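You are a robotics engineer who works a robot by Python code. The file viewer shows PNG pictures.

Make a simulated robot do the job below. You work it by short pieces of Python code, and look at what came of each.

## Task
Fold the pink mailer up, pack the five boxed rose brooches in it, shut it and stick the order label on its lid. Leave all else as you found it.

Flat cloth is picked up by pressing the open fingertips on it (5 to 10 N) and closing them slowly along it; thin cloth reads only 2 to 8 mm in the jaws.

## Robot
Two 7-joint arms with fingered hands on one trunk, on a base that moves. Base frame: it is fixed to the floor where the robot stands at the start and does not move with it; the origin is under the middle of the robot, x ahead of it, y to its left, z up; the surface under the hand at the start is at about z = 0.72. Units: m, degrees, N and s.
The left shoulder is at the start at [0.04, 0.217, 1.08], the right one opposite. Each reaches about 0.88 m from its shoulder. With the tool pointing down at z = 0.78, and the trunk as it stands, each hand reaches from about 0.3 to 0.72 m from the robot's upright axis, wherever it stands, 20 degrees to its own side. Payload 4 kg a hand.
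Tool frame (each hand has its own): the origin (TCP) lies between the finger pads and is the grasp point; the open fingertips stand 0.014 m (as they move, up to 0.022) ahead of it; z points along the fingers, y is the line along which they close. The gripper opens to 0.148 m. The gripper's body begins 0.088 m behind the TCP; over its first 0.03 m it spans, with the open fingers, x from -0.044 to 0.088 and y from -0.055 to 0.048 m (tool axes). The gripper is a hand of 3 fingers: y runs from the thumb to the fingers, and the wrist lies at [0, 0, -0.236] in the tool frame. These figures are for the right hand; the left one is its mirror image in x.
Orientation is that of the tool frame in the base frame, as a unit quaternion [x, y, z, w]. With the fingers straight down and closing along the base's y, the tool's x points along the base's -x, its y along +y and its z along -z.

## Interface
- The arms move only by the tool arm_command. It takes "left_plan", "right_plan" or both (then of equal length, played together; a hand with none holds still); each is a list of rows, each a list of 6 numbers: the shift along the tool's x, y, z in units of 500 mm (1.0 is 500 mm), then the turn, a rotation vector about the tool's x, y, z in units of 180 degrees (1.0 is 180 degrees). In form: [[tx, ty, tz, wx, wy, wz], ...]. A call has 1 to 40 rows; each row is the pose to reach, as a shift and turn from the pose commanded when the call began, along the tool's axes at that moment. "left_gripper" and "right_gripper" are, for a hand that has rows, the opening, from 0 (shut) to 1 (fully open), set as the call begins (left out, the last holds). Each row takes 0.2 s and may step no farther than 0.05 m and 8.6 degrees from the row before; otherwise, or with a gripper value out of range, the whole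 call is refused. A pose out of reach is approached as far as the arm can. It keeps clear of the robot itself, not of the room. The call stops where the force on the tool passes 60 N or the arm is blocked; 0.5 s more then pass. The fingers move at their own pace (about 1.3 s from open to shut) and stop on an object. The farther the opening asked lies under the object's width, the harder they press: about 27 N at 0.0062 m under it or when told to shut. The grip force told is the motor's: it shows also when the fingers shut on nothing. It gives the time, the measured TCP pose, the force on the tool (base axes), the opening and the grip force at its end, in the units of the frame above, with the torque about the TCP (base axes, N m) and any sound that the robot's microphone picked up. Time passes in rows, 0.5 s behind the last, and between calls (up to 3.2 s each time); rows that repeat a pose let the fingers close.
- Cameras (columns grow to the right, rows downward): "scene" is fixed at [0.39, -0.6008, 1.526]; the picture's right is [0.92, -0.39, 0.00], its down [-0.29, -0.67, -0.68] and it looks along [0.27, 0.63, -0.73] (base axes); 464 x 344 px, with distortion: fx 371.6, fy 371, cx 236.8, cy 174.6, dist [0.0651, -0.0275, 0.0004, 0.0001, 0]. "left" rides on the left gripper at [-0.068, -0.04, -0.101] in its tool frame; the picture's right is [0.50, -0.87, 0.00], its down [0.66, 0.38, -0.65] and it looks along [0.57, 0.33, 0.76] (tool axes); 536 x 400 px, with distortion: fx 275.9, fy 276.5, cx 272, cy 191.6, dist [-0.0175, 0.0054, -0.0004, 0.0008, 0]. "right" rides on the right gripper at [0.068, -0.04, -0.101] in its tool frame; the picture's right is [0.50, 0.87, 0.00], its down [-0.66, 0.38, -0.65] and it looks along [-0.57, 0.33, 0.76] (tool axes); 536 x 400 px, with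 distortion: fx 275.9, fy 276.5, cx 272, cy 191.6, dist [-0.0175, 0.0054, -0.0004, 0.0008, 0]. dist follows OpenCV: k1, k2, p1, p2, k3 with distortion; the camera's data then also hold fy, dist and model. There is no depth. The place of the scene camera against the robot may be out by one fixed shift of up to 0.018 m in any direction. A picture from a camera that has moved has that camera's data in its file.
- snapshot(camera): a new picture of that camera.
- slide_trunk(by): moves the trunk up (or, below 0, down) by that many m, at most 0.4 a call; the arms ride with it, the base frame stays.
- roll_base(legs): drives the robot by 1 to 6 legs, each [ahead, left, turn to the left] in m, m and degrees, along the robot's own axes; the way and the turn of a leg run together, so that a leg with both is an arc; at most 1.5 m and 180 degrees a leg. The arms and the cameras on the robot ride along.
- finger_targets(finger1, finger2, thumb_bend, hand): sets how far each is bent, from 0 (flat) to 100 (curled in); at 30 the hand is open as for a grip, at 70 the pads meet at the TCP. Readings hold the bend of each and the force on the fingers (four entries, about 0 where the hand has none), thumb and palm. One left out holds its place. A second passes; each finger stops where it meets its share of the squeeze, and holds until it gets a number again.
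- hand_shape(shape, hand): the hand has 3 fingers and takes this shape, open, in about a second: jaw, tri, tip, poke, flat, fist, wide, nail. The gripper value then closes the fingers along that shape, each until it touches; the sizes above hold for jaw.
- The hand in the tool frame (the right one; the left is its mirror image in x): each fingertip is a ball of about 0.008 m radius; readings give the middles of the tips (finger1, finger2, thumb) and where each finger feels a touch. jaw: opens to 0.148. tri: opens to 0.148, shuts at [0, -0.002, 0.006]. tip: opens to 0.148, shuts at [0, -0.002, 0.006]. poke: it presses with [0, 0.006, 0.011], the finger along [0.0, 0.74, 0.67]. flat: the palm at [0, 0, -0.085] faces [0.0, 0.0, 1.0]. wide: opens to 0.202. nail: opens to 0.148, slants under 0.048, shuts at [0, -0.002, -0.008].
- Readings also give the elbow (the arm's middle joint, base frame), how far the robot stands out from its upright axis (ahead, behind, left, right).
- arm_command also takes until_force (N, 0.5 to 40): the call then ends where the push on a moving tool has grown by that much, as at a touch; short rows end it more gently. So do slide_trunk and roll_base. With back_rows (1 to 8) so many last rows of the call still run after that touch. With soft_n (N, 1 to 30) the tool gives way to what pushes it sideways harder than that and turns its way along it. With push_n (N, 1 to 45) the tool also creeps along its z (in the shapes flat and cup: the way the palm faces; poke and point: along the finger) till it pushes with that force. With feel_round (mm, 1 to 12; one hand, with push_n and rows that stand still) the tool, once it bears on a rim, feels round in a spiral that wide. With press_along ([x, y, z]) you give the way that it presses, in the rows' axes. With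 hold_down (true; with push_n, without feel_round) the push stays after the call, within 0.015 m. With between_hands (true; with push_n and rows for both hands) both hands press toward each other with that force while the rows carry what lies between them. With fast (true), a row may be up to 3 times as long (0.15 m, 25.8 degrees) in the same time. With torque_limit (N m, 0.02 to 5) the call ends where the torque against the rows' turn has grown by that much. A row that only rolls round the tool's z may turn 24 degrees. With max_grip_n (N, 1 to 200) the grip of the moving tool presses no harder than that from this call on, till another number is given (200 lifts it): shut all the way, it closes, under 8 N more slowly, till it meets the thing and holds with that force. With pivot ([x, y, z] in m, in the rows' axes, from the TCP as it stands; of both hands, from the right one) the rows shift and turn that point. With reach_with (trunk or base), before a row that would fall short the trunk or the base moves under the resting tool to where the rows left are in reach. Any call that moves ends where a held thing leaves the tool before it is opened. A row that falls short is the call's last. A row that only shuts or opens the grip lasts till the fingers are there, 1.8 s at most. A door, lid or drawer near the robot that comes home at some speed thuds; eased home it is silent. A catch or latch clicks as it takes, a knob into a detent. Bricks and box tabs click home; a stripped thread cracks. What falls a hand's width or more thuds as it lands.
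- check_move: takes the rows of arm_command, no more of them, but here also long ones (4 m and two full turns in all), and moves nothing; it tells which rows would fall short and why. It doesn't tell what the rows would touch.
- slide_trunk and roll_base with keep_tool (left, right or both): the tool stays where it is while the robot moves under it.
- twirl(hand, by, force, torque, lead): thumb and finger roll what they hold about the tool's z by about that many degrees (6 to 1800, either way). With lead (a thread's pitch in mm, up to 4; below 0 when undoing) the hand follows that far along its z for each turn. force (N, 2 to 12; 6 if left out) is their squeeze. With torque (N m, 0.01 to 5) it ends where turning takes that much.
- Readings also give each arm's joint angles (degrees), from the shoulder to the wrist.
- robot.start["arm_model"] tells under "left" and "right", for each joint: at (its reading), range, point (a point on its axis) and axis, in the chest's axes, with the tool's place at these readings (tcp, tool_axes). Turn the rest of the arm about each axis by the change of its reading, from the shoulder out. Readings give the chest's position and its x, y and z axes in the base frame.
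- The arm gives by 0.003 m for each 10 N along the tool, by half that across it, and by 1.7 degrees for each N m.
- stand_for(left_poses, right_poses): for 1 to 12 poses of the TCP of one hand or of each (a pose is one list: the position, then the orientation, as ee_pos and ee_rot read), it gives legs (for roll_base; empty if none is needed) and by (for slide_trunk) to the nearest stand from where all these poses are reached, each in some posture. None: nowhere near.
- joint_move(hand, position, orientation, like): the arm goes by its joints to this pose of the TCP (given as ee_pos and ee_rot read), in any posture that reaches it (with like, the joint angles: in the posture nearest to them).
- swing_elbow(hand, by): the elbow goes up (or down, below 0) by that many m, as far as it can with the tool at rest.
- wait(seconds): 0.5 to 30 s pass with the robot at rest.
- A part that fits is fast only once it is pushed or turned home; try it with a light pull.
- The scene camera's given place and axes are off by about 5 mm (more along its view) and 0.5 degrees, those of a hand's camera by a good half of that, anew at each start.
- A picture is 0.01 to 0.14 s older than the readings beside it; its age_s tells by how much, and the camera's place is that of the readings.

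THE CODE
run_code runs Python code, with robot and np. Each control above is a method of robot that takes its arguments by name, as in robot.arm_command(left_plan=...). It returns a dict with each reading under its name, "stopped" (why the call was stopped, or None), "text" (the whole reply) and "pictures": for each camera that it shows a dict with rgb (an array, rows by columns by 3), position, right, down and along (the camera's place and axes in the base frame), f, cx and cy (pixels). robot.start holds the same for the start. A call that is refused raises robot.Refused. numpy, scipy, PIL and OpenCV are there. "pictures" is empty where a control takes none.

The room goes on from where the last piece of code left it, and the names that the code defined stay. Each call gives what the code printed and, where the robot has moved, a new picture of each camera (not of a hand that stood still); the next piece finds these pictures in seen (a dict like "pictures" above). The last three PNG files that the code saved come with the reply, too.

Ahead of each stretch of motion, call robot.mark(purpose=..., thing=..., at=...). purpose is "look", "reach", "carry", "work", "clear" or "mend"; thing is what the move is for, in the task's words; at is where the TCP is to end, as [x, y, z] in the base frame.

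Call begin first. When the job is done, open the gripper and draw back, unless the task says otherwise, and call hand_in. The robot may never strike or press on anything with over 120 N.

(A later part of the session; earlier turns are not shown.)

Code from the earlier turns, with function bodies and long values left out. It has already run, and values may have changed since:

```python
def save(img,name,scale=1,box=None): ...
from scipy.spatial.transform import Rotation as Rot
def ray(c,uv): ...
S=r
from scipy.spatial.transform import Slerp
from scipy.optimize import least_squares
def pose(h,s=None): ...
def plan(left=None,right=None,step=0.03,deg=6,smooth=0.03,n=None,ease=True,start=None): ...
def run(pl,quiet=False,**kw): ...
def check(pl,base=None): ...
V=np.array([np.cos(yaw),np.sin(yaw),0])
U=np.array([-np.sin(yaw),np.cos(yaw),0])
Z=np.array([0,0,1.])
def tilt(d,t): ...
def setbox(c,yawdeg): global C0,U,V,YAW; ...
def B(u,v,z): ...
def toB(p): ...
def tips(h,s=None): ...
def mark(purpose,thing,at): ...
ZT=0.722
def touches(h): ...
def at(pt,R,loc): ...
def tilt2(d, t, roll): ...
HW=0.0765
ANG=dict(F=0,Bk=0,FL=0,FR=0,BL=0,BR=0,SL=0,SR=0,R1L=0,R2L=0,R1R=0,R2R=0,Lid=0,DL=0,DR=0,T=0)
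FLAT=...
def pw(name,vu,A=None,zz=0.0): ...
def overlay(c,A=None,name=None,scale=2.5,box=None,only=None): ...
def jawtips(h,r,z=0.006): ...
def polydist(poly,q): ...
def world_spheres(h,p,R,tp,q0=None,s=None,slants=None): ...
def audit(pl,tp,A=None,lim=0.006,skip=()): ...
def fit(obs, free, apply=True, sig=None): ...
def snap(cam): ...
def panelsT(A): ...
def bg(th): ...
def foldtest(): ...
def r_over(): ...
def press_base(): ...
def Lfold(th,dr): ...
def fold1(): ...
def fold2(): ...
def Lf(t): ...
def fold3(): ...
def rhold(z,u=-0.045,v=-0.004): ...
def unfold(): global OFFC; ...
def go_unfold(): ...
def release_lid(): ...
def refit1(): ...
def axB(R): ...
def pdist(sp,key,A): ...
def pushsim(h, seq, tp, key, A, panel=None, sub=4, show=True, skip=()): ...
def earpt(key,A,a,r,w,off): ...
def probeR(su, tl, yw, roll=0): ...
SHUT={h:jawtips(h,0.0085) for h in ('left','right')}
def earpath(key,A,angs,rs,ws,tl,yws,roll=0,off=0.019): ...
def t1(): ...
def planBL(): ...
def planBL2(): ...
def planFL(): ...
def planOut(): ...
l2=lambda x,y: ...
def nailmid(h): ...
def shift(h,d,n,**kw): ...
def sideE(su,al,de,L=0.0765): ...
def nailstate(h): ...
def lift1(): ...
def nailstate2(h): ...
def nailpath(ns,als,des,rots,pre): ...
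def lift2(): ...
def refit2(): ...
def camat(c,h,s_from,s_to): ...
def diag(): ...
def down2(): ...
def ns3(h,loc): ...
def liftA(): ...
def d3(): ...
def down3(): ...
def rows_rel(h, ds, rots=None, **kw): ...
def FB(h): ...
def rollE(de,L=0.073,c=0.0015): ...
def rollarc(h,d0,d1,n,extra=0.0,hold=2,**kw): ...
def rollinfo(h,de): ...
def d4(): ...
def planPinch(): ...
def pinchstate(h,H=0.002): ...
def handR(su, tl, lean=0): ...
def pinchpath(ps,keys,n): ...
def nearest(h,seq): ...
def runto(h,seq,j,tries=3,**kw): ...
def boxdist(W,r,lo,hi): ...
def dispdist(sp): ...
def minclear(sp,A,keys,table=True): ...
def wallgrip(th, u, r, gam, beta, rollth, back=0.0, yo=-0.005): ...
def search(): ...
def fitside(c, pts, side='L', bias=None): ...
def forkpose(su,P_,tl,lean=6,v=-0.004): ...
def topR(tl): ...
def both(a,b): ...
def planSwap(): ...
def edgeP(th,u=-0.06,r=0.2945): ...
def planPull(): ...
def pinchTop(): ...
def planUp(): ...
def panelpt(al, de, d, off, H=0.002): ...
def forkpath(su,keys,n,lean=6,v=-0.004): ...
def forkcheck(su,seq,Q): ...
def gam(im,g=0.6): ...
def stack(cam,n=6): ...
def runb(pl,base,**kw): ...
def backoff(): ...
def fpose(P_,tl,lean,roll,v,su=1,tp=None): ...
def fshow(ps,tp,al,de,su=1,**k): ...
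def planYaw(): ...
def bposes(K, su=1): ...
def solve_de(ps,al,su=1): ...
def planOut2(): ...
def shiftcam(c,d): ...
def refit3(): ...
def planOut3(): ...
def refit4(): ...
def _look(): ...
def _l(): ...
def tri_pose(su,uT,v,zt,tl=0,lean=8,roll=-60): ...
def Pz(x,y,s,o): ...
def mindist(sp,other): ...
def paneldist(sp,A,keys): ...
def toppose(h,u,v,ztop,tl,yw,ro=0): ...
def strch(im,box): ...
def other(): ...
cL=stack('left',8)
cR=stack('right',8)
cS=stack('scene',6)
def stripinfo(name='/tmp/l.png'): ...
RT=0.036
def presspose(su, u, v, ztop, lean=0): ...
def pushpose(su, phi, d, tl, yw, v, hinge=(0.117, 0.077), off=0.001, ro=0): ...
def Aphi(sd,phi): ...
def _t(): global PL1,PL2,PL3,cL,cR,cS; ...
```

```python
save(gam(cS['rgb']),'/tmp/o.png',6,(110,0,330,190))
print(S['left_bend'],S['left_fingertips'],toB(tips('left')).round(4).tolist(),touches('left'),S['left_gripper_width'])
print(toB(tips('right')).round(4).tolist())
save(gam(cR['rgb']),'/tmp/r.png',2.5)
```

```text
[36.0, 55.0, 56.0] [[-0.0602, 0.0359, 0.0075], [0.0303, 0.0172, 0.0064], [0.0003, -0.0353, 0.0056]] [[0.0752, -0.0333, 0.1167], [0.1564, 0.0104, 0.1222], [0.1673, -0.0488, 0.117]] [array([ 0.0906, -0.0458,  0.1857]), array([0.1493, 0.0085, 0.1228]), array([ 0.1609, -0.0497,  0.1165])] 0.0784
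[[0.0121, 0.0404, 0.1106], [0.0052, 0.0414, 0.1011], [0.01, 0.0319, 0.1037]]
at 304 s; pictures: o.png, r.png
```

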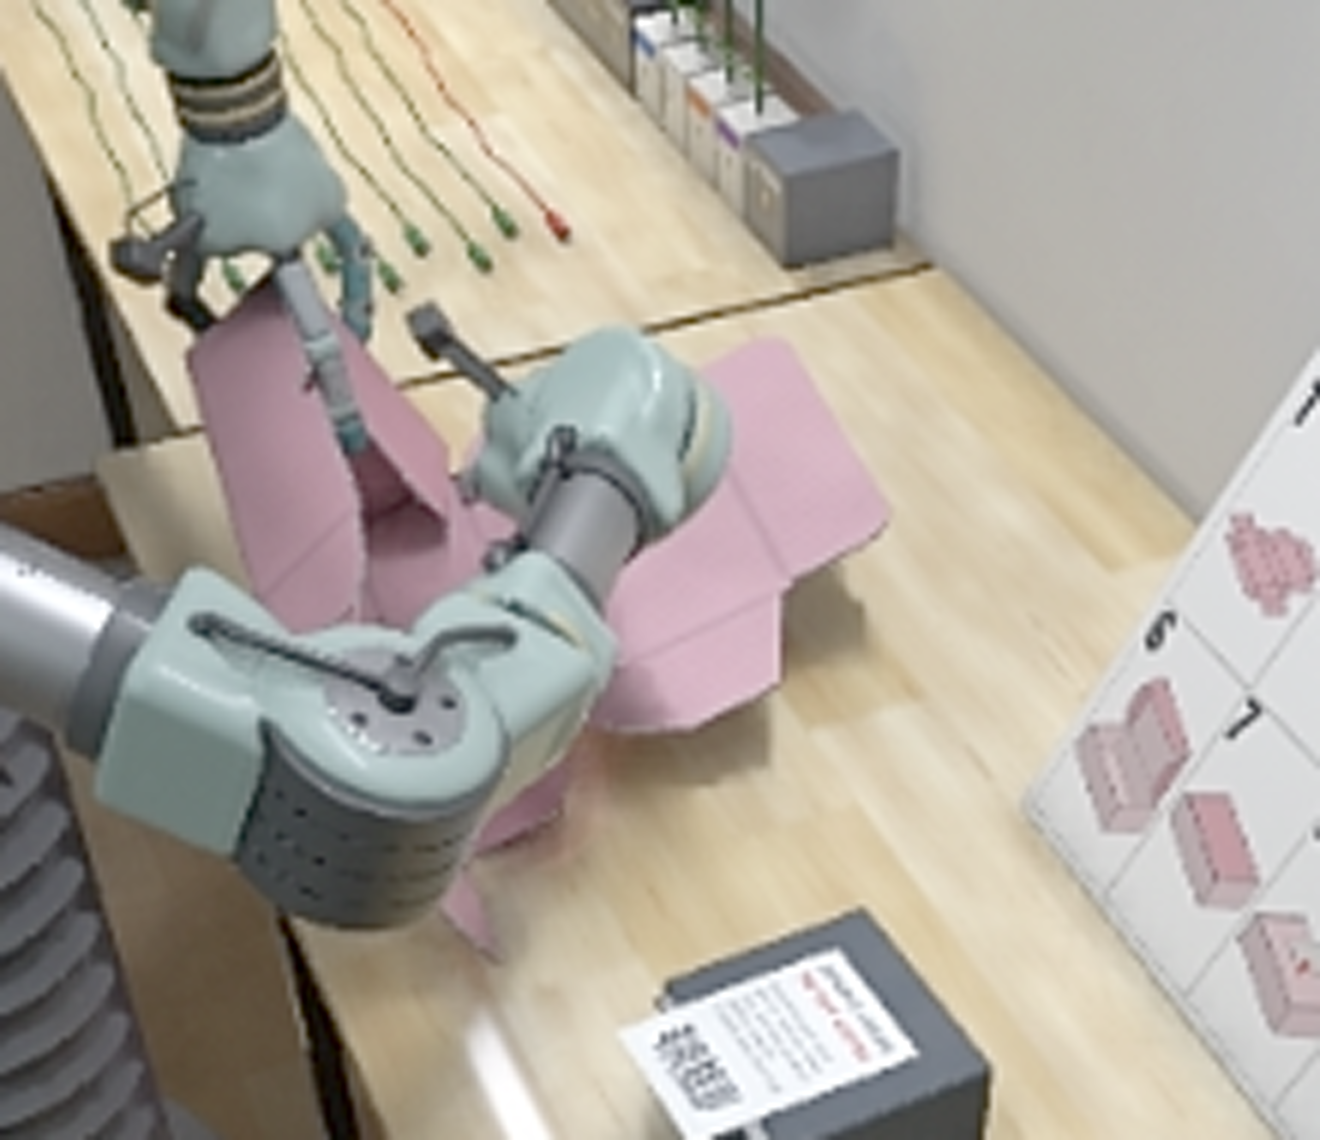

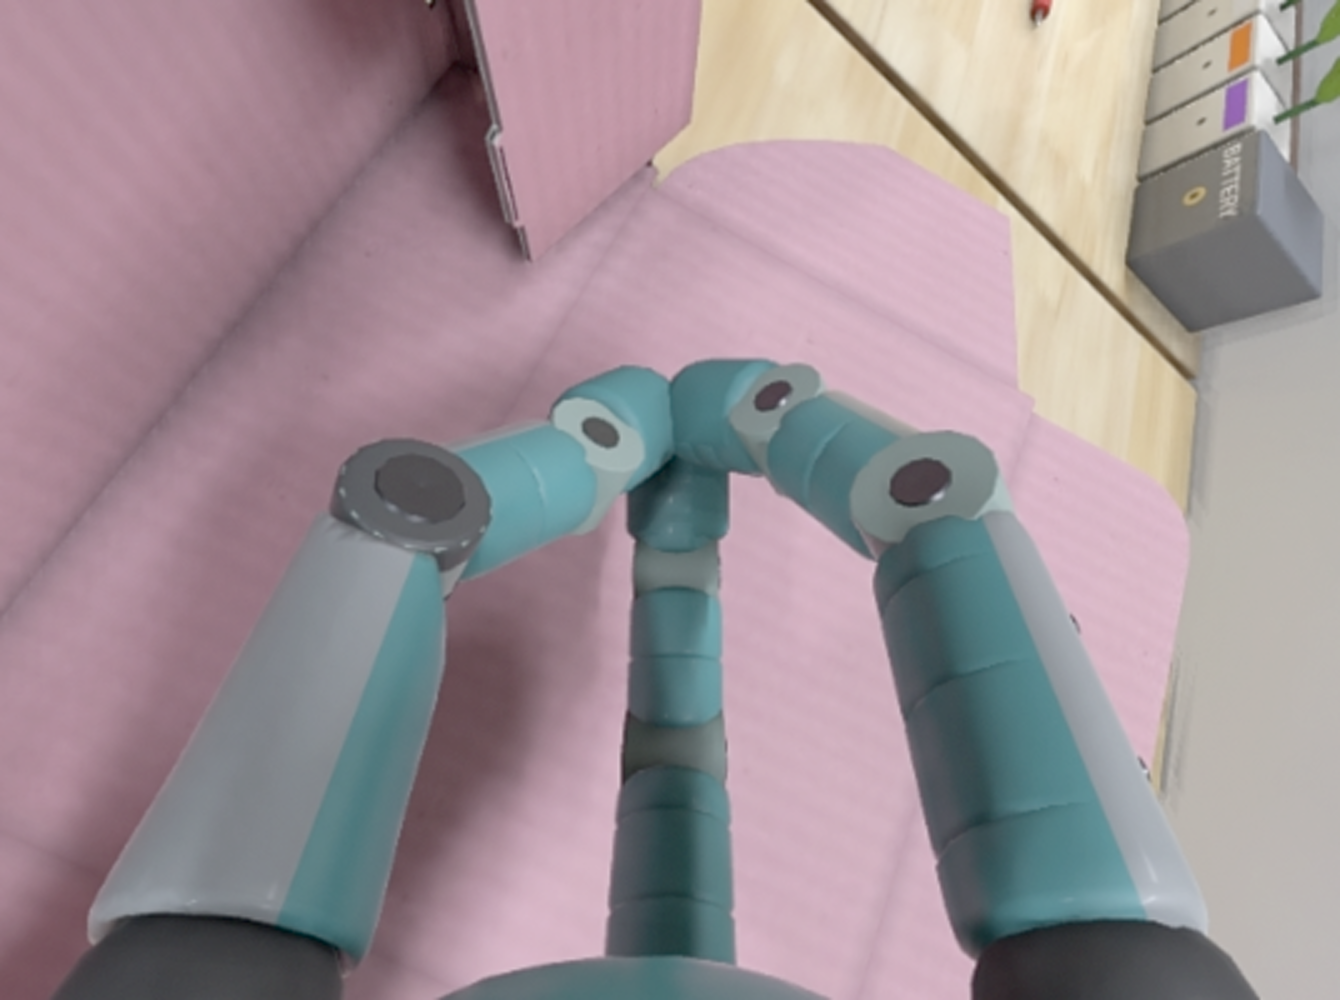

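```python
def pwG(name,vu,A,G,zz=0.0):
    A=dict(A,pitch=0,roll=0,dz=0); T=panelsT(A)[name]; q=np.atleast_2d(vu); p=np.c_[q,np.full(len(q),zz),np.ones(len(q))]@T.T
    return G[1].apply(p[:,:3])+G[0]
def fitG(obs,G0,free,A0=None):
    A0=dict(A0 or ANG)
    def un(x):
        A=dict(A0)
        for k,d in zip(free,x[6:]): A[k]=A0[k]+d
        return (G0[0]+x[:3]/1000,Rot.from_rotvec(np.radians(x[3:6]))*G0[1]),A
    def f(x):
        G,A=un(x); e=[]
        for o in obs:
            c,uv,pn,g=o[:4]; zz=o[4] if len(o)>4 else 0; g=np.array(g,float); w=o[5] if len(o)>5 else 1
            if g.ndim==1:
                P_=pwG(pn,[g],A,G,zz)[0]-c['position']; v=ray(c,[uv])[0]; v=v/np.linalg.norm(v); e+=list(w*c['f']*(P_/np.linalg.norm(P_)-v))
            else:
                a,b=pwG(pn,g,A,G,zz); v=ray(c,[uv])[0]; n=np.cross(a-c['position'],b-c['position']); e.append(w*c['f']*(v@n)/np.linalg.norm(n)/np.linalg.norm(v))
        return np.r_[e,x[6:]*0.1]
    o=least_squares(f,np.zeros(6+len(free))+0.01,loss='soft_l1',f_scale=2); G,A=un(o.x)
    print('pos',G[0].round(4),'yaw,pitch,roll',G[1].as_euler('ZYX',degrees=True).round(1),{k:round(float(A[k]),1) for k in free},'rms',np.sqrt(np.mean(o.fun**2)).round(2))
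    return G,A
def overlayG(c,A,G,name,scale=2.5,box=None):
    global pw
    old=pw
    try:
        pw=lambda n,vu,A_=None,zz=0.0:pwG(n,vu,A,G,zz); overlay(c,A,name,scale,box)
    finally: pw=old
def _t():
    global GB,AB
    a=lambda x,y:Pz(x,y,2.5,(0,0)); s=lambda x,y:Pz(x,y,6,(110,0))
    obs=[(cR,a(528,258),'R2L',(0.071,0.275)),(cR,a(497,130),'R2L',(0.026,0.275),-0.0018),(cR,a(655,187),'Lid',(0.1523,0.111)),(cR,a(692,122),'R2L',(0.074,0.2015),-0.0018),
         (cR,a(462,63),'base',(0.0765,0.1185)),(cR,a(0,612),'base',[(0.0765,0.1),(0.0765,-0.1)]),(cR,a(885,147),'DL',(0.217,0.176)),(cR,a(1010,218),'DL',(0.273,0.176)),(cR,a(1033,398),'Lid',(0.302,0.111)),
         (cL,a(1068,226),'F',(-0.0765,0.1185),-0.0018,0.3),(cL,a(718,793),'F',(-0.152,0.1185),-0.0018,0.2),(cL,a(0,547),'F',[(-0.152,0.1185),(-0.152,0.014)],-0.0018,0.2),
         (cS,s(188,357),'F',(-0.0765,0.1185),-0.0018,2),(cS,s(775,338),'T',(0.368,0.095),0,2),(cS,s(888,520),'T',(0.368,-0.095),0,2),(cS,s(790,582),'Lid',(0.302,-0.108),0,2),
         (cS,s(780,680),'DR',(0.273,-0.176),0,2),(cS,s(695,728),'DR',(0.217,-0.176),0,2),(cS,s(445,540),'R2L',(0.071,0.275),0,2)]
    G0=(np.array([0.62,0.47,0.80]),Rot.from_euler('ZYX',[5,55,10],degrees=True))
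    GB,AB=fitG(obs,G0,['F','Bk','Lid','SL','R1L','R2L'])
    overlayG(cS,AB,GB,'/tmp/o.png',6,(110,0,330,190)); overlayG(cR,AB,GB,'/tmp/r.png')
    for k,pl in FLAT.items():
        W=pwG(k,pl,AB,GB); i=W[:,2].argmin(); print(k,'lowest',W[i].round(3),pl[i],'top',W[:,2].max().round(3))
    loc=lambda w:GB[1].inv().apply(np.array(w)-GB[0])[...,[1,0,2]].round(4)
    p,R=pose('left')
    print('L touch (u,v,z)',[loc(p+R.apply(t)).tolist() for t in S['left_touch']]); print('R tips',loc(tips('right')).tolist())
_t()
```

```text
pos [0.5696 0.4768 0.7895] yaw,pitch,roll [-3.2 60.3  2.2] {'F': 76.2, 'Bk': 80.0, 'Lid': 0.7, 'SL': 83.2, 'R1L': 51.4, 'R2L': 59.5} rms 1.09
base lowest [0.597 0.355 0.721] (0.0765, -0.1205) top 0.858
F lowest [0.521 0.361 0.854] (-0.0765, -0.1185) top 0.91
Bk lowest [0.597 0.357 0.721] (0.0765, -0.1185) top 0.751
Lid lowest [0.669 0.357 0.747] (0.1523, -0.111) top 0.803
T lowest [0.809 0.35  0.799] (0.302, -0.105) top 0.826
FL lowest [0.597 0.593 0.812] (-0.084, 0.19) top 0.909
BL lowest [0.621 0.592 0.726] (0.0795, 0.1185) top 0.812
SL lowest [0.618 0.595 0.725] (0.077, 0.1205) top 0.896
R1L lowest [0.682 0.597 0.765] (0.074, 0.1955) top 0.895
R2L lowest [0.662 0.523 0.759] (0.071, 0.275) top 0.895
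DL lowest [0.69  0.578 0.751] (0.154, 0.111) top 0.801
FR lowest [0.523 0.361 0.856] (-0.0795, -0.1185) top 0.91
BR lowest [0.596 0.291 0.714] (0.0795, -0.184) top 0.746
SR lowest [0.59  0.28  0.719] (0.077, -0.1955) top 0.854
R1R lowest [0.588 0.274 0.721] (0.074, -0.2015) top 0.85
R2R lowest [0.588 0.274 0.721] (0.074, -0.2015) top 0.85
DR lowest [0.67  0.357 0.747] (0.154, -0.111) top 0.797
L touch (u,v,z) [[0.0597, -0.0909, 0.0768], [0.1312, -0.0187, 0.074], [0.124, -0.0425, 0.0197]]
R tips [[0.0106, 0.0262, 0.1325], [0.0042, 0.0359, 0.1305], [0.0058, 0.0284, 0.1227]]
at 304 s; pictures: o.png, r.png
```

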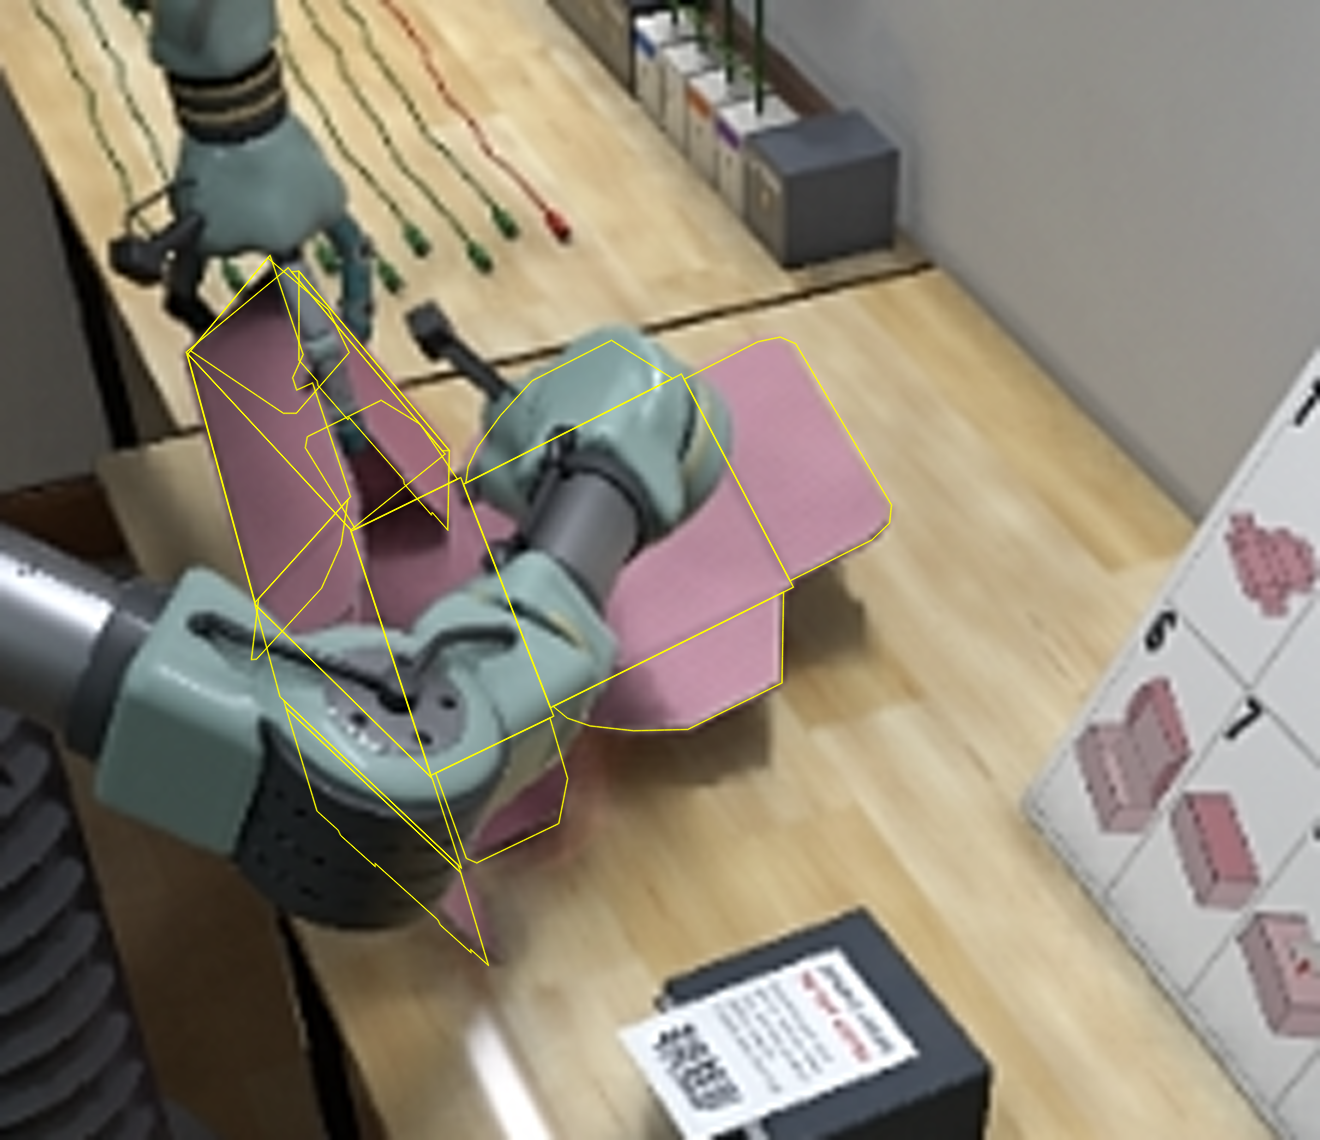

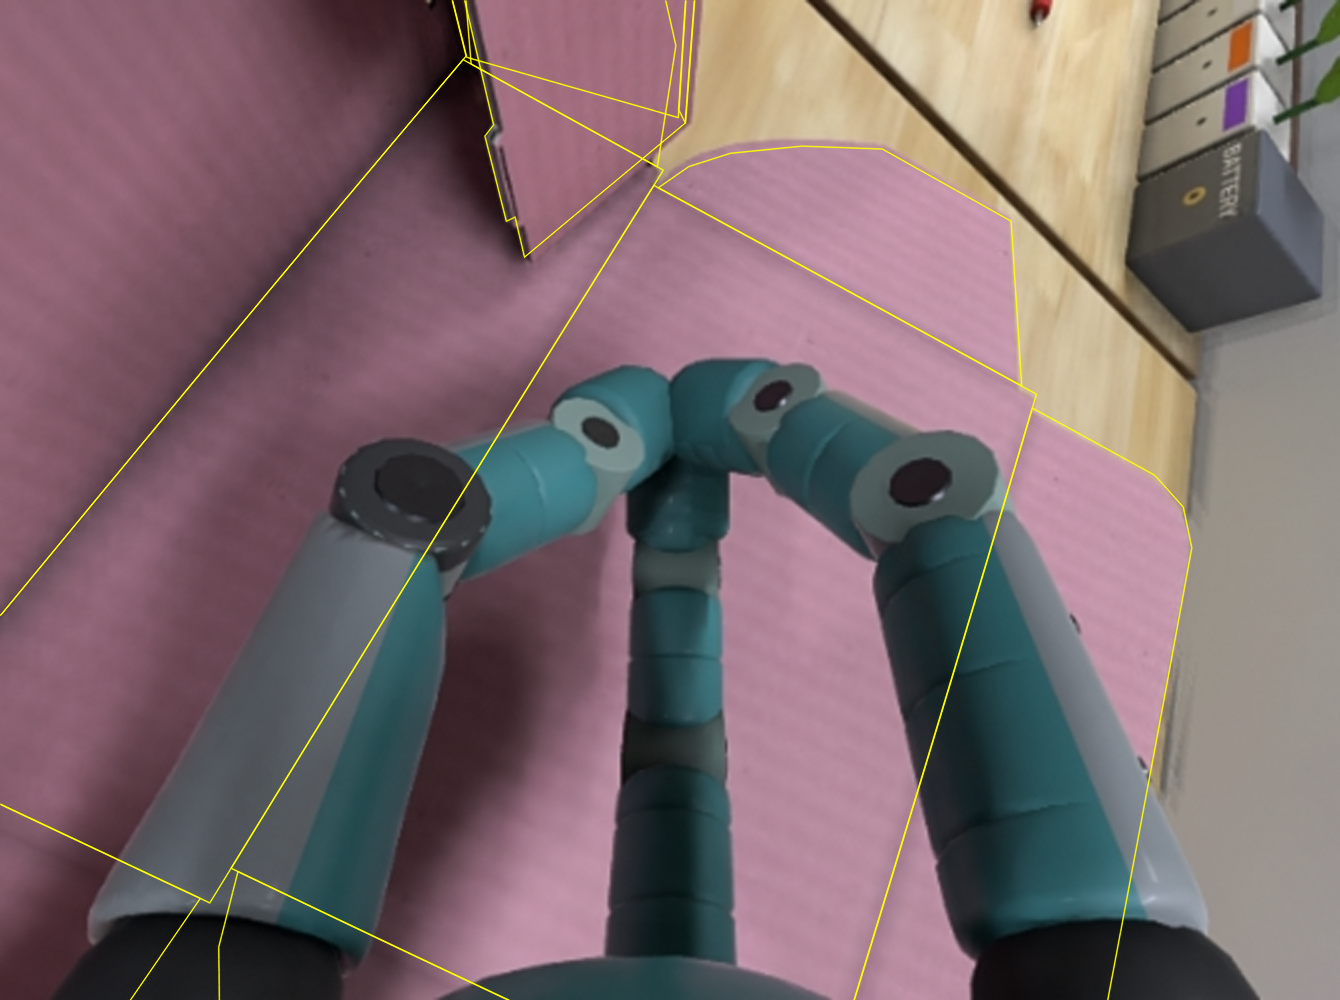

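```python
def clearG(sp,A,G,lim=0.012,other=None,skip=()):
    nm,W,r=sp[:3]; T=panelsT(dict(A,pitch=0,roll=0,dz=0)); X=np.c_[G[1].inv().apply(W-G[0]),np.ones(len(W))]; res={}
    def put(k,d):
        for i in np.where(d<lim)[0]:
            key=nm[i]+':'+k; res[key]=min(res.get(key,1),d[i])
    for k,pl in FLAT.items():
        if k in skip: continue
        L=X@np.linalg.inv(T[k]).T; put(k,np.hypot(polydist(pl,L[:,:2]),L[:,2]+0.0009)-r-0.0009)
    put('table',np.where(W[:,0]>0.492-r,W[:,2]-0.7202-r,1))
    if other is not None:
        d=mindist(sp,other)
        if d[0]<0.03: res[d[1]+':other '+d[2]]=d[0]
    return ' '.join('%s=%.0f'%(k,v*1000) for k,v in sorted(res.items(),key=lambda kv:kv[1])[:7])
def _t():
    global PL1,GS
    pL,RL=pose('left'); pR,RR=pose('right'); tpL=np.array(S['left_fingertips'])
    th=pL+RL.apply(tpL[2]); thl=GB[1].inv().apply(th-GB[0]); e0=GB[0]+GB[1].apply([HW,0,0]); y0,p0,r0=GB[1].as_euler('ZYX',degrees=True)
    Rl=GB[1].inv().apply(pR-GB[0])
    from scipy.interpolate import PchipInterpolator as Pc
    #            dx    pitch  handturn
    K=np.array([[0,p0,0],[0.05,p0-2,2],[0.095,p0-14,14],[0.108,p0-30,21],[0.11,14,23],[0.11,0,23]])
    n=26; t=np.linspace(0,1,n+1)[1:]; t=0.6*t+0.4*(3*t**2-2*t**3); Q=Pc([0,0.2,0.42,0.62,0.82,1],K)(t); Ls=[];Rs=[];GS=[]
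    qL=np.array(S['left_joint angles']); qR=np.array(S['right_joint angles'])
    for q,s_ in zip(Q,t):
        Rb=Rot.from_euler('ZYX',[y0*(1-s_),q[1],r0*(1-s_)],degrees=True); e=e0+[q[0],0,0]; e[2]=e0[2]+(ZT-e0[2])*s_
        G=(e-Rb.apply([HW,0,0]),Rb); GS.append(G)
        Rh=Rot.from_euler('z',-y0*s_,degrees=True)*Rot.from_euler('y',-q[2],degrees=True)*RL
        Ls.append(at(G[0]+Rb.apply(thl),Rh,tpL[2]))
        rl=Rl+(np.array([0.012,-0.03,0.075])-Rl)*s_**1.5
        Rs.append((G[0]+Rb.apply(rl),Slerp([0,1],Rot.concatenate([RR,Rot.from_euler('z',-YAW,degrees=True)*probeR(-1,35,-14)]))(s_)))
        spL=world_spheres('left',*Ls[-1],tpL,qL); qL=spL[3]; spR=world_spheres('right',*Rs[-1],SHUT['right'],qR); qR=spR[3]
        print(q.round(2),Ls[-1][0].round(3),qL[3].round(0),'L:',clearG(spL,AB,G,0.004,spR,skip=('FL','BL')),'| R:',Rs[-1][0].round(3),clearG(spR,AB,G,0.02))
    PL1={'left':Ls,'right':Rs}; check(PL1)
_t()
```

```text
[ 0.01 60.25  0.04] [0.613 0.59  0.847] 122.0 L: f1-tip:R2L=-8 f1-mid:R2L=-6 th-tip:SL=-3 th-mid:SL=-3 f2-tip:SL=-1 f2-tip:R1L=-1 f1-prox:F=1 | R: [0.702 0.466 0.83 ] 
[ 0.01 60.11  0.17] [0.62  0.59  0.847] 120.0 L: f1-tip:R2L=-7 f1-mid:R2L=-6 th-tip:SL=-3 th-mid:SL=-3 f2-tip:SL=-1 f2-tip:R1L=-1 f1-prox:F=1 | R: [0.709 0.466 0.83 ] 
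[ 0.02 59.87  0.42] [0.627 0.59  0.847] 119.0 L: f1-tip:R2L=-7 f1-mid:R2L=-6 th-tip:SL=-3 th-mid:SL=-3 f2-tip:SL=-1 f2-tip:R1L=-1 f1-prox:F=1 | R: [0.716 0.466 0.83 ] 
[ 0.03 59.5   0.79] [0.634 0.59  0.847] 118.0 L: f1-tip:R2L=-7 f1-mid:R2L=-6 th-tip:SL=-3 th-mid:SL=-3 f2-tip:SL=-2 f2-tip:R1L=-1 f1-prox:F=1 | R: [0.723 0.466 0.83 ] 
[ 0.04 59.01  1.28] [0.642 0.59  0.847] 116.0 L: f1-tip:R2L=-7 f1-mid:R2L=-6 th-tip:SL=-3 th-mid:SL=-3 f2-tip:SL=-2 f2-tip:R1L=-1 f1-prox:F=1 | R: [0.73  0.466 0.831] 
[ 0.05 58.41  1.88] [0.649 0.59  0.846] 115.0 L: f1-tip:R2L=-7 f1-mid:R2L=-6 th-tip:SL=-3 th-mid:SL=-3 f2-tip:SL=-2 f2-tip:R1L=-1 f1-prox:F=1 | R: [0.736 0.466 0.831] 
[ 0.06 57.44  2.95] [0.656 0.59  0.846] 115.0 L: f1-tip:R2L=-7 f1-mid:R2L=-6 th-tip:SL=-3 th-mid:SL=-3 f2-tip:SL=-2 f2-tip:R1L=-1 f1-prox:F=0 | R: [0.742 0.466 0.832] 
[ 0.07 55.61  5.06] [0.661 0.59  0.845] 115.0 L: f1-tip:R2L=-7 f1-mid:R2L=-6 th-tip:SL=-3 th-mid:SL=-3 f2-tip:SL=-2 f2-tip:R1L=-2 f1-prox:F=-0 | R: [0.747 0.465 0.834] 
[ 0.08 53.1   7.85] [0.666 0.591 0.844] 117.0 L: f1-tip:R2L=-7 f1-mid:R2L=-7 th-tip:SL=-3 th-mid:SL=-3 f2-tip:SL=-2 f2-tip:R1L=-2 f1-prox:F=-1 | R: [0.75  0.465 0.836] 
[ 0.09 50.16 10.84] [0.668 0.591 0.843] 119.0 L: f1-tip:R2L=-7 f1-mid:R2L=-7 th-tip:SL=-3 th-mid:SL=-3 f2-tip:SL=-2 f2-tip:R1L=-2 f1-prox:F=-1 | R: [0.751 0.464 0.838] 
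[ 0.09 47.07 13.45] [0.668 0.591 0.84 ] 121.0 L: f1-tip:R2L=-7 f1-mid:R2L=-7 th-tip:SL=-3 th-mid:SL=-3 f2-tip:SL=-2 f2-tip:R1L=-2 f1-prox:F=-1 | R: [0.749 0.464 0.84 ] 
[ 0.1  43.93 15.45] [0.666 0.591 0.837] 122.0 L: f1-tip:R2L=-7 f1-mid:R2L=-7 th-tip:SL=-3 th-mid:SL=-3 f2-tip:SL=-2 f2-tip:R1L=-2 f1-prox:F=1 | R: [0.745 0.463 0.841] 
[ 0.1  40.33 17.39] [0.663 0.591 0.833] 124.0 L: f1-mid:R2L=-7 f1-tip:R2L=-7 th-mid:SL=-3 th-tip:SL=-3 f2-tip:SL=-2 f2-tip:R1L=-2 f1-prox:F=2 | R: [0.739 0.462 0.842] 
[ 0.11 36.48 19.11] [0.659 0.591 0.829] 126.0 L: f1-mid:R2L=-7 f1-tip:R2L=-7 th-mid:SL=-3 th-tip:SL=-3 f2-tip:SL=-2 f2-tip:R1L=-2 f2-tip:R2L=4 | R: [0.732 0.461 0.842] 
[ 0.11 32.6  20.45] [0.654 0.591 0.823] 127.0 L: f1-mid:R2L=-8 f1-tip:R2L=-7 th-mid:SL=-3 th-tip:SL=-3 f2-tip:SL=-2 f2-tip:R1L=-2 f2-tip:R2L=4 | R: [0.724 0.46  0.841] 
[ 0.11 28.89 21.27] [0.649 0.591 0.817] 128.0 L: f1-mid:R2L=-8 f1-tip:R2L=-7 th-mid:SL=-3 th-tip:SL=-3 f2-tip:SL=-2 f2-tip:R1L=-2 f2-mid:R1L=3 | R: [0.715 0.459 0.839] 
[ 0.11 25.26 21.91] [0.645 0.591 0.811] 129.0 L: f1-mid:R2L=-8 f1-tip:R2L=-7 th-mid:SL=-4 th-tip:SL=-3 f2-tip:SL=-2 f2-tip:R1L=-2 f2-mid:R1L=2 | R: [0.706 0.457 0.836] 
[ 0.11 21.7  22.44] [0.641 0.591 0.805] 130.0 L: f1-mid:R2L=-8 f1-tip:R2L=-7 th-mid:SL=-4 th-tip:SL=-3 f2-tip:SL=-2 f2-tip:R1L=-2 f2-mid:R1L=1 | R: [0.698 0.456 0.833] 
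[ 0.11 18.26 22.81] [0.637 0.591 0.798] 130.0 L: f1-mid:R2L=-7 f1-tip:R2L=-7 th-mid:SL=-4 th-tip:SL=-3 f2-tip:SL=-2 f2-tip:R1L=-2 f2-mid:R1L=0 | R: [0.69  0.455 0.829] 
[ 0.11 15.   22.99] [0.634 0.591 0.792] 131.0 L: f1-mid:R2L=-7 f1-tip:R2L=-6 th-mid:SL=-4 th-tip:SL=-4 f2-tip:SL=-2 f2-tip:R1L=-2 f2-mid:R1L=-1 | R: [0.682 0.453 0.825] 
[ 0.11 11.94 23.  ] [0.631 0.591 0.786] 130.0 L: f1-mid:R2L=-7 f1-tip:R2L=-5 th-mid:SL=-4 th-tip:SL=-4 f2-tip:SL=-2 f2-tip:R1L=-1 f2-mid:R1L=-1 | R: [0.676 0.452 0.82 ] 
[ 0.11  9.09 23.  ] [0.629 0.59  0.78 ] 130.0 L: f1-mid:R2L=-7 th-mid:SL=-4 th-tip:SL=-4 f1-tip:R2L=-3 f2-mid:SL=-2 f2-mid:R1L=-2 f2-tip:SL=-2 | R: [0.67  0.45  0.815] 
[ 0.11  6.45 23.  ] [0.627 0.59  0.774] 130.0 L: f1-mid:R2L=-7 th-mid:SL=-4 th-tip:SL=-4 f2-mid:SL=-2 f2-mid:R1L=-2 f2-tip:SL=-2 f2-tip:R1L=-1 | R: [0.664 0.449 0.81 ] 
[ 0.11  4.05 23.  ] [0.625 0.59  0.769] 130.0 L: f1-mid:R2L=-6 th-mid:SL=-5 th-tip:SL=-4 f2-mid:SL=-2 f2-mid:R1L=-2 f2-tip:SL=-2 f2-tip:R1L=-1 | R: [0.66  0.447 0.806] 
[ 0.11  1.89 23.  ] [0.624 0.59  0.765] 130.0 L: th-mid:SL=-5 f1-mid:R2L=-4 th-tip:SL=-4 f2-mid:SL=-2 f2-tip:SL=-2 f2-mid:R1L=-1 f2-tip:R1L=-1 | R: [0.656 0.446 0.801] 
[ 0.11  0.   23.  ] [0.623 0.59  0.76 ] 129.0 L: th-mid:SL=-5 f1-mid:R2L=-4 th-tip:SL=-4 f2-mid:SL=-2 f2-tip:SL=-1 f2-mid:R1L=-0 f2-tip:R1L=0 | R: [0.653 0.445 0.797] 
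every row is in reach
left fingertips at the last pose, as now bent (base frame): [[0.636, 0.519, 0.755], [0.65, 0.61, 0.769], [0.598, 0.604, 0.74]]
right fingertips at the last pose, as now bent (base frame): [[0.656, 0.454, 0.797], [0.657, 0.444, 0.791], [0.647, 0.449, 0.792]]
at 304 s; pictures: scene
```

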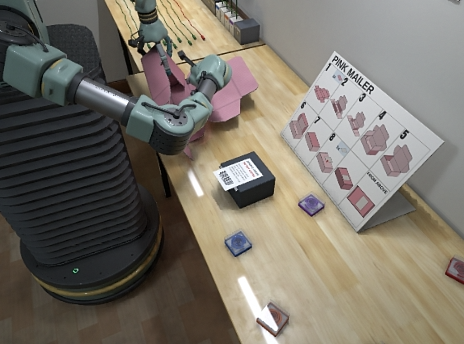

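```python
def _t():
    global cL,cR,cS
    mark('mend','pink mailer, set back on its base',PL1['left'][-1][0])
    idx=[1,3,5,7,9,11,13,15]
    run({h:[PL1[h][i] for i in idx] for h in PL1})
    print(other(),S['left_bend'],S['left_finger forces'],FB('left'),FB('right'))
    cS=snap('scene'); cR=snap('right'); i=nearest('left',PL1['left']); print(i)
    overlayG(cS,AB,GS[i],'/tmp/o.png',6,(110,0,330,190)); overlayG(cR,AB,GS[i],'/tmp/r.png')
_t()
```

```text
t 306.6 stopped: None {}
  left pos [0.6495, 0.5916, 0.818] F [-0.1, 0.1, -0.9] M [-0.03, 0.0, 0.0] w 0.0794 gf 0.2 ff [0.2, 0.3, 0.0, 0.0, 0.0, 0.1] q [56.8, 30.0, -71.0, 129.3, 92.7, -139.9, 110.9]
  right pos [0.7148, 0.4598, 0.8397] F [-0.4, 0.1, -0.1] M [-0.01, 0.01, 0.01] w 0.0 gf 18.2 ff [0.1, 0.0, 0.1, 0.0, 0.0, 0.0] q [72.0, 35.3, -83.3, 98.0, 107.6, -57.1, 69.1]
   | left_touch: [-, [0.0232, 0.0211, 0.0061], -]
   | left joints allow a turn about the tool's z of: [280.0, -60.0]
   | right joints allow a turn about the tool's z of: [150.0, -250.0]
[] [37.0, 56.0, 54.0] [0.2, 0.3, 0.0, 0.0, 0.0, 0.1] [ 0.1 -0.1 -0.9] [ 0.2 -0.4 -0.1]
15
at 307 s; pictures: scene, right, left, o.png, r.png
```

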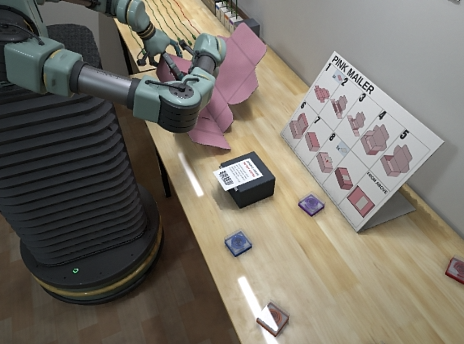

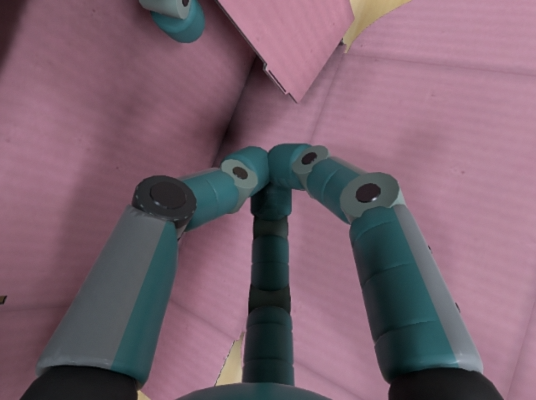

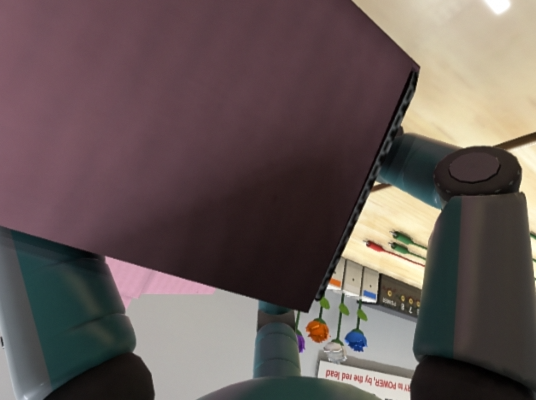

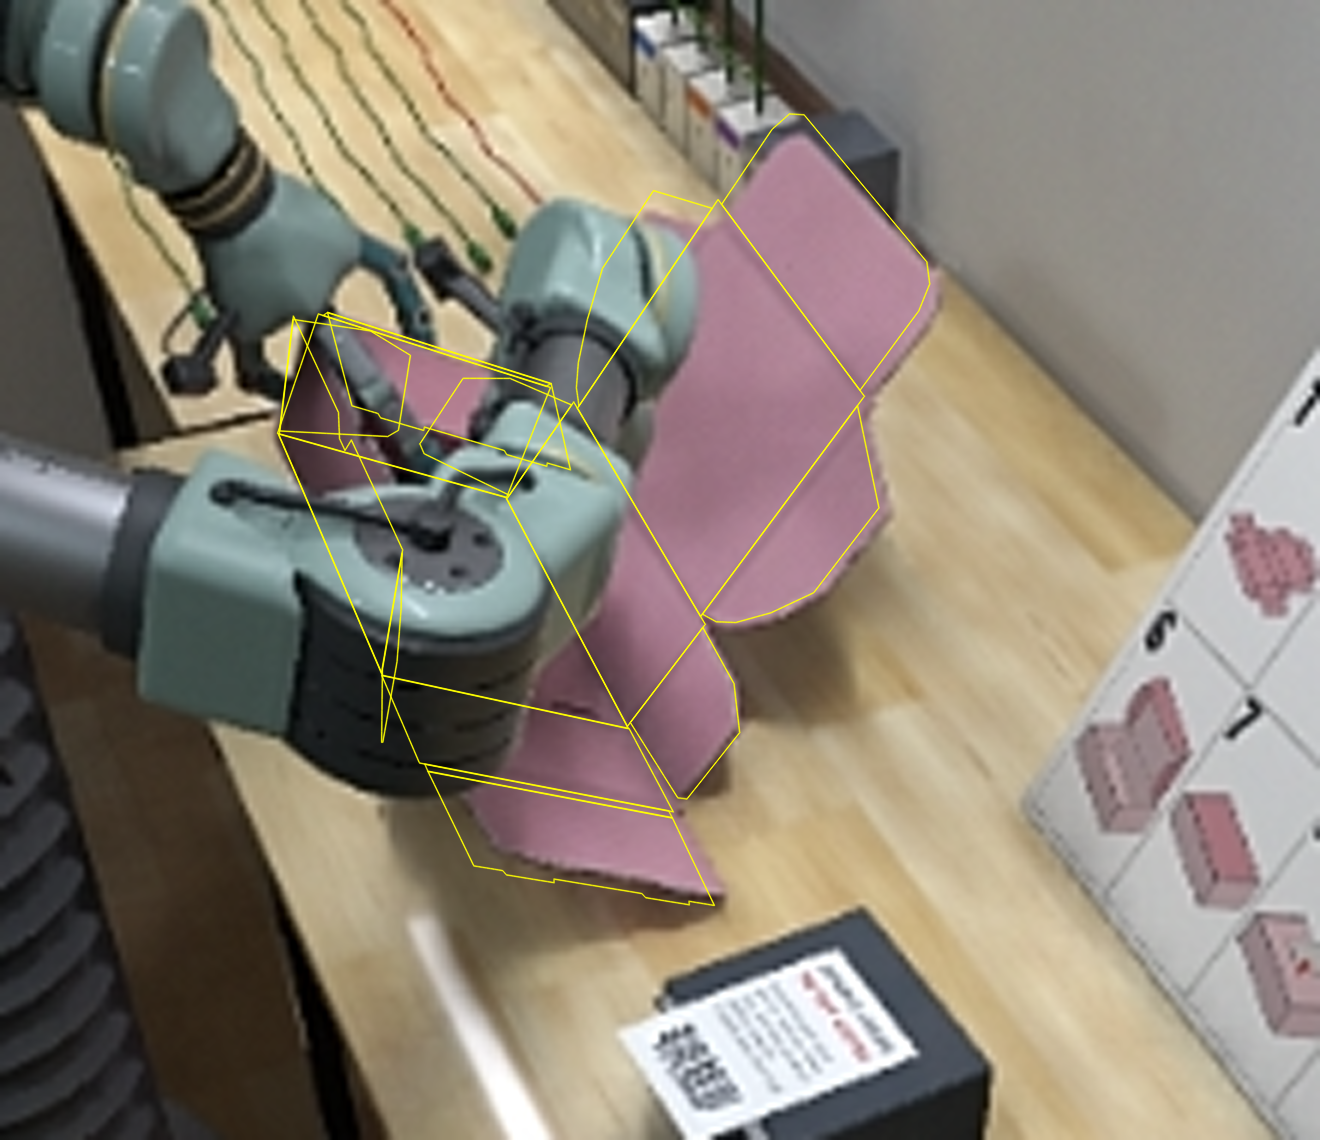

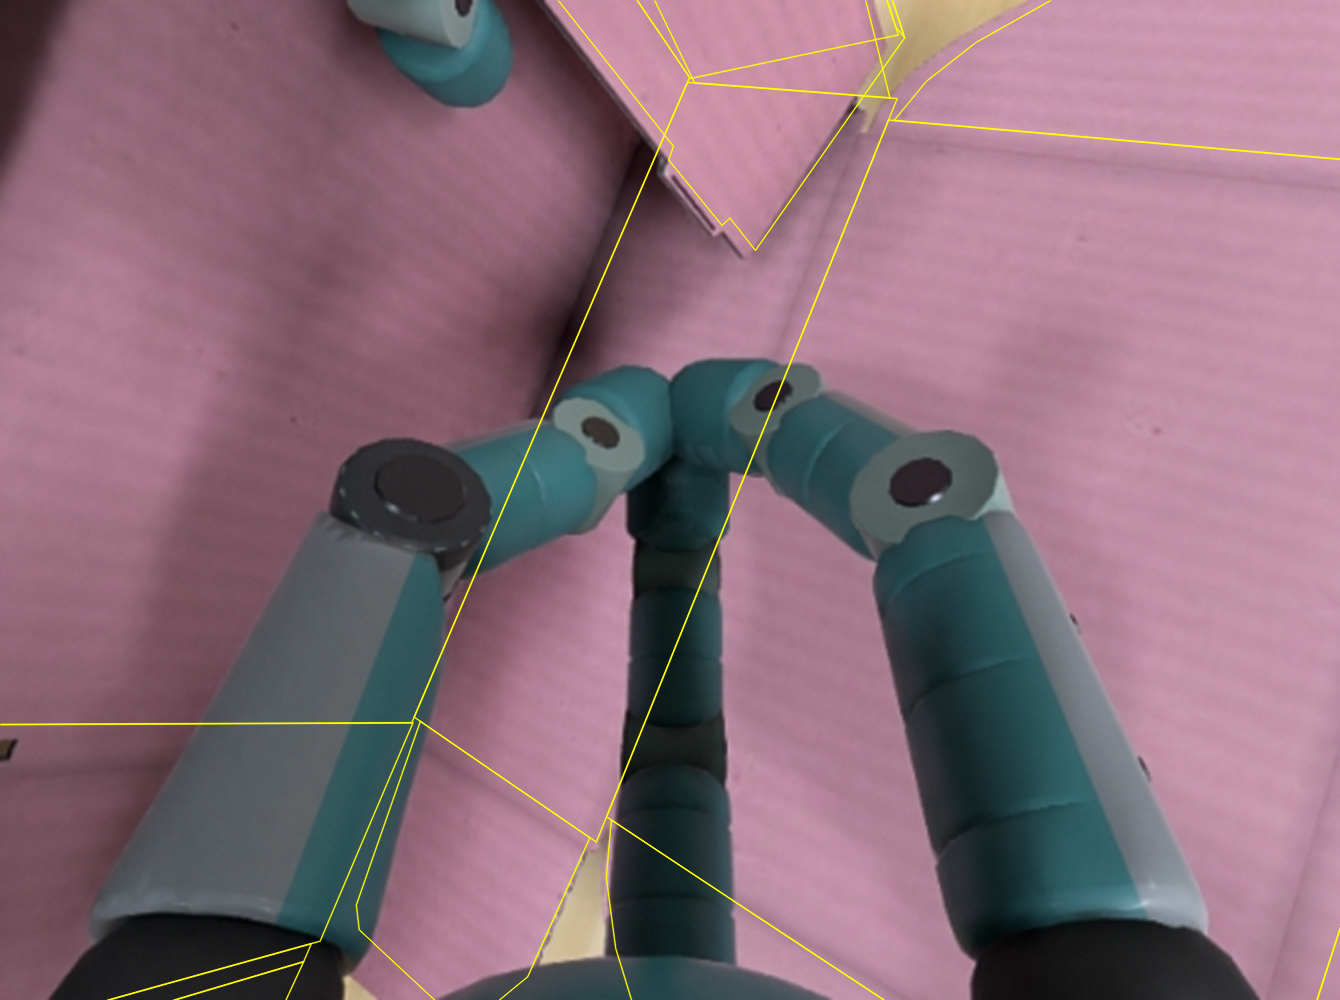

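```python
def _t():
    global cL,cR,cS
    idx=[17,19,21,23,24,25]
    run({h:[PL1[h][i] for i in idx] for h in PL1})
    print(other(),S['left_bend'],S['left_finger forces'],FB('left'),FB('right'))
    cS=stack('scene',3); cR=stack('right',3); cL=stack('left',3); i=nearest('left',PL1['left']); print(i,GS[i][0])
    overlayG(cS,AB,GS[i],'/tmp/o.png',6,(110,0,330,190)); overlayG(dict(cR,rgb=gam(cR['rgb'])),AB,GS[i],'/tmp/r.png'); overlayG(dict(cL,rgb=gam(cL['rgb'])),AB,GS[i],'/tmp/l.png')
_t()
```

```text
t 308.7 stopped: None {}
  left pos [0.6219, 0.5872, 0.7593] F [0.3, -1.3, 2.2] M [-0.15, 0.09, 0.09] w 0.0762 gf 1.1 ff [2.3, 0.1, 0.1, 0.0, 0.1, 0.0] q [46.4, 29.4, -72.9, 129.6, 78.1, -137.3, 108.5]
  right pos [0.6514, 0.4435, 0.7975] F [-0.1, 0.3, -0.5] M [0.02, -0.03, -0.02] w 0.0 gf 18.2 ff [0.0, 0.0, 0.0, 0.0, 0.0, 0.0] q [72.2, 38.5, -91.4, 113.0, 87.8, -57.5, 93.1]
   | left_touch: [[-0.0507, 0.0265, -0.0511], -, -]
   | left joints allow a turn about the tool's z of: [310.0, -90.0]
   | right joints allow a turn about the tool's z of: [80.0, -260.0]
[] [37.0, 56.0, 55.0] [2.3, 0.1, 0.1, 0.0, 0.1, 0.0] [-1.3 -0.   2.2] [ 0.3 -0.  -0.5]
25 [0.641  0.4747 0.722 ]
at 309 s; pictures: scene, right, left, o.png, r.png, l.png
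```

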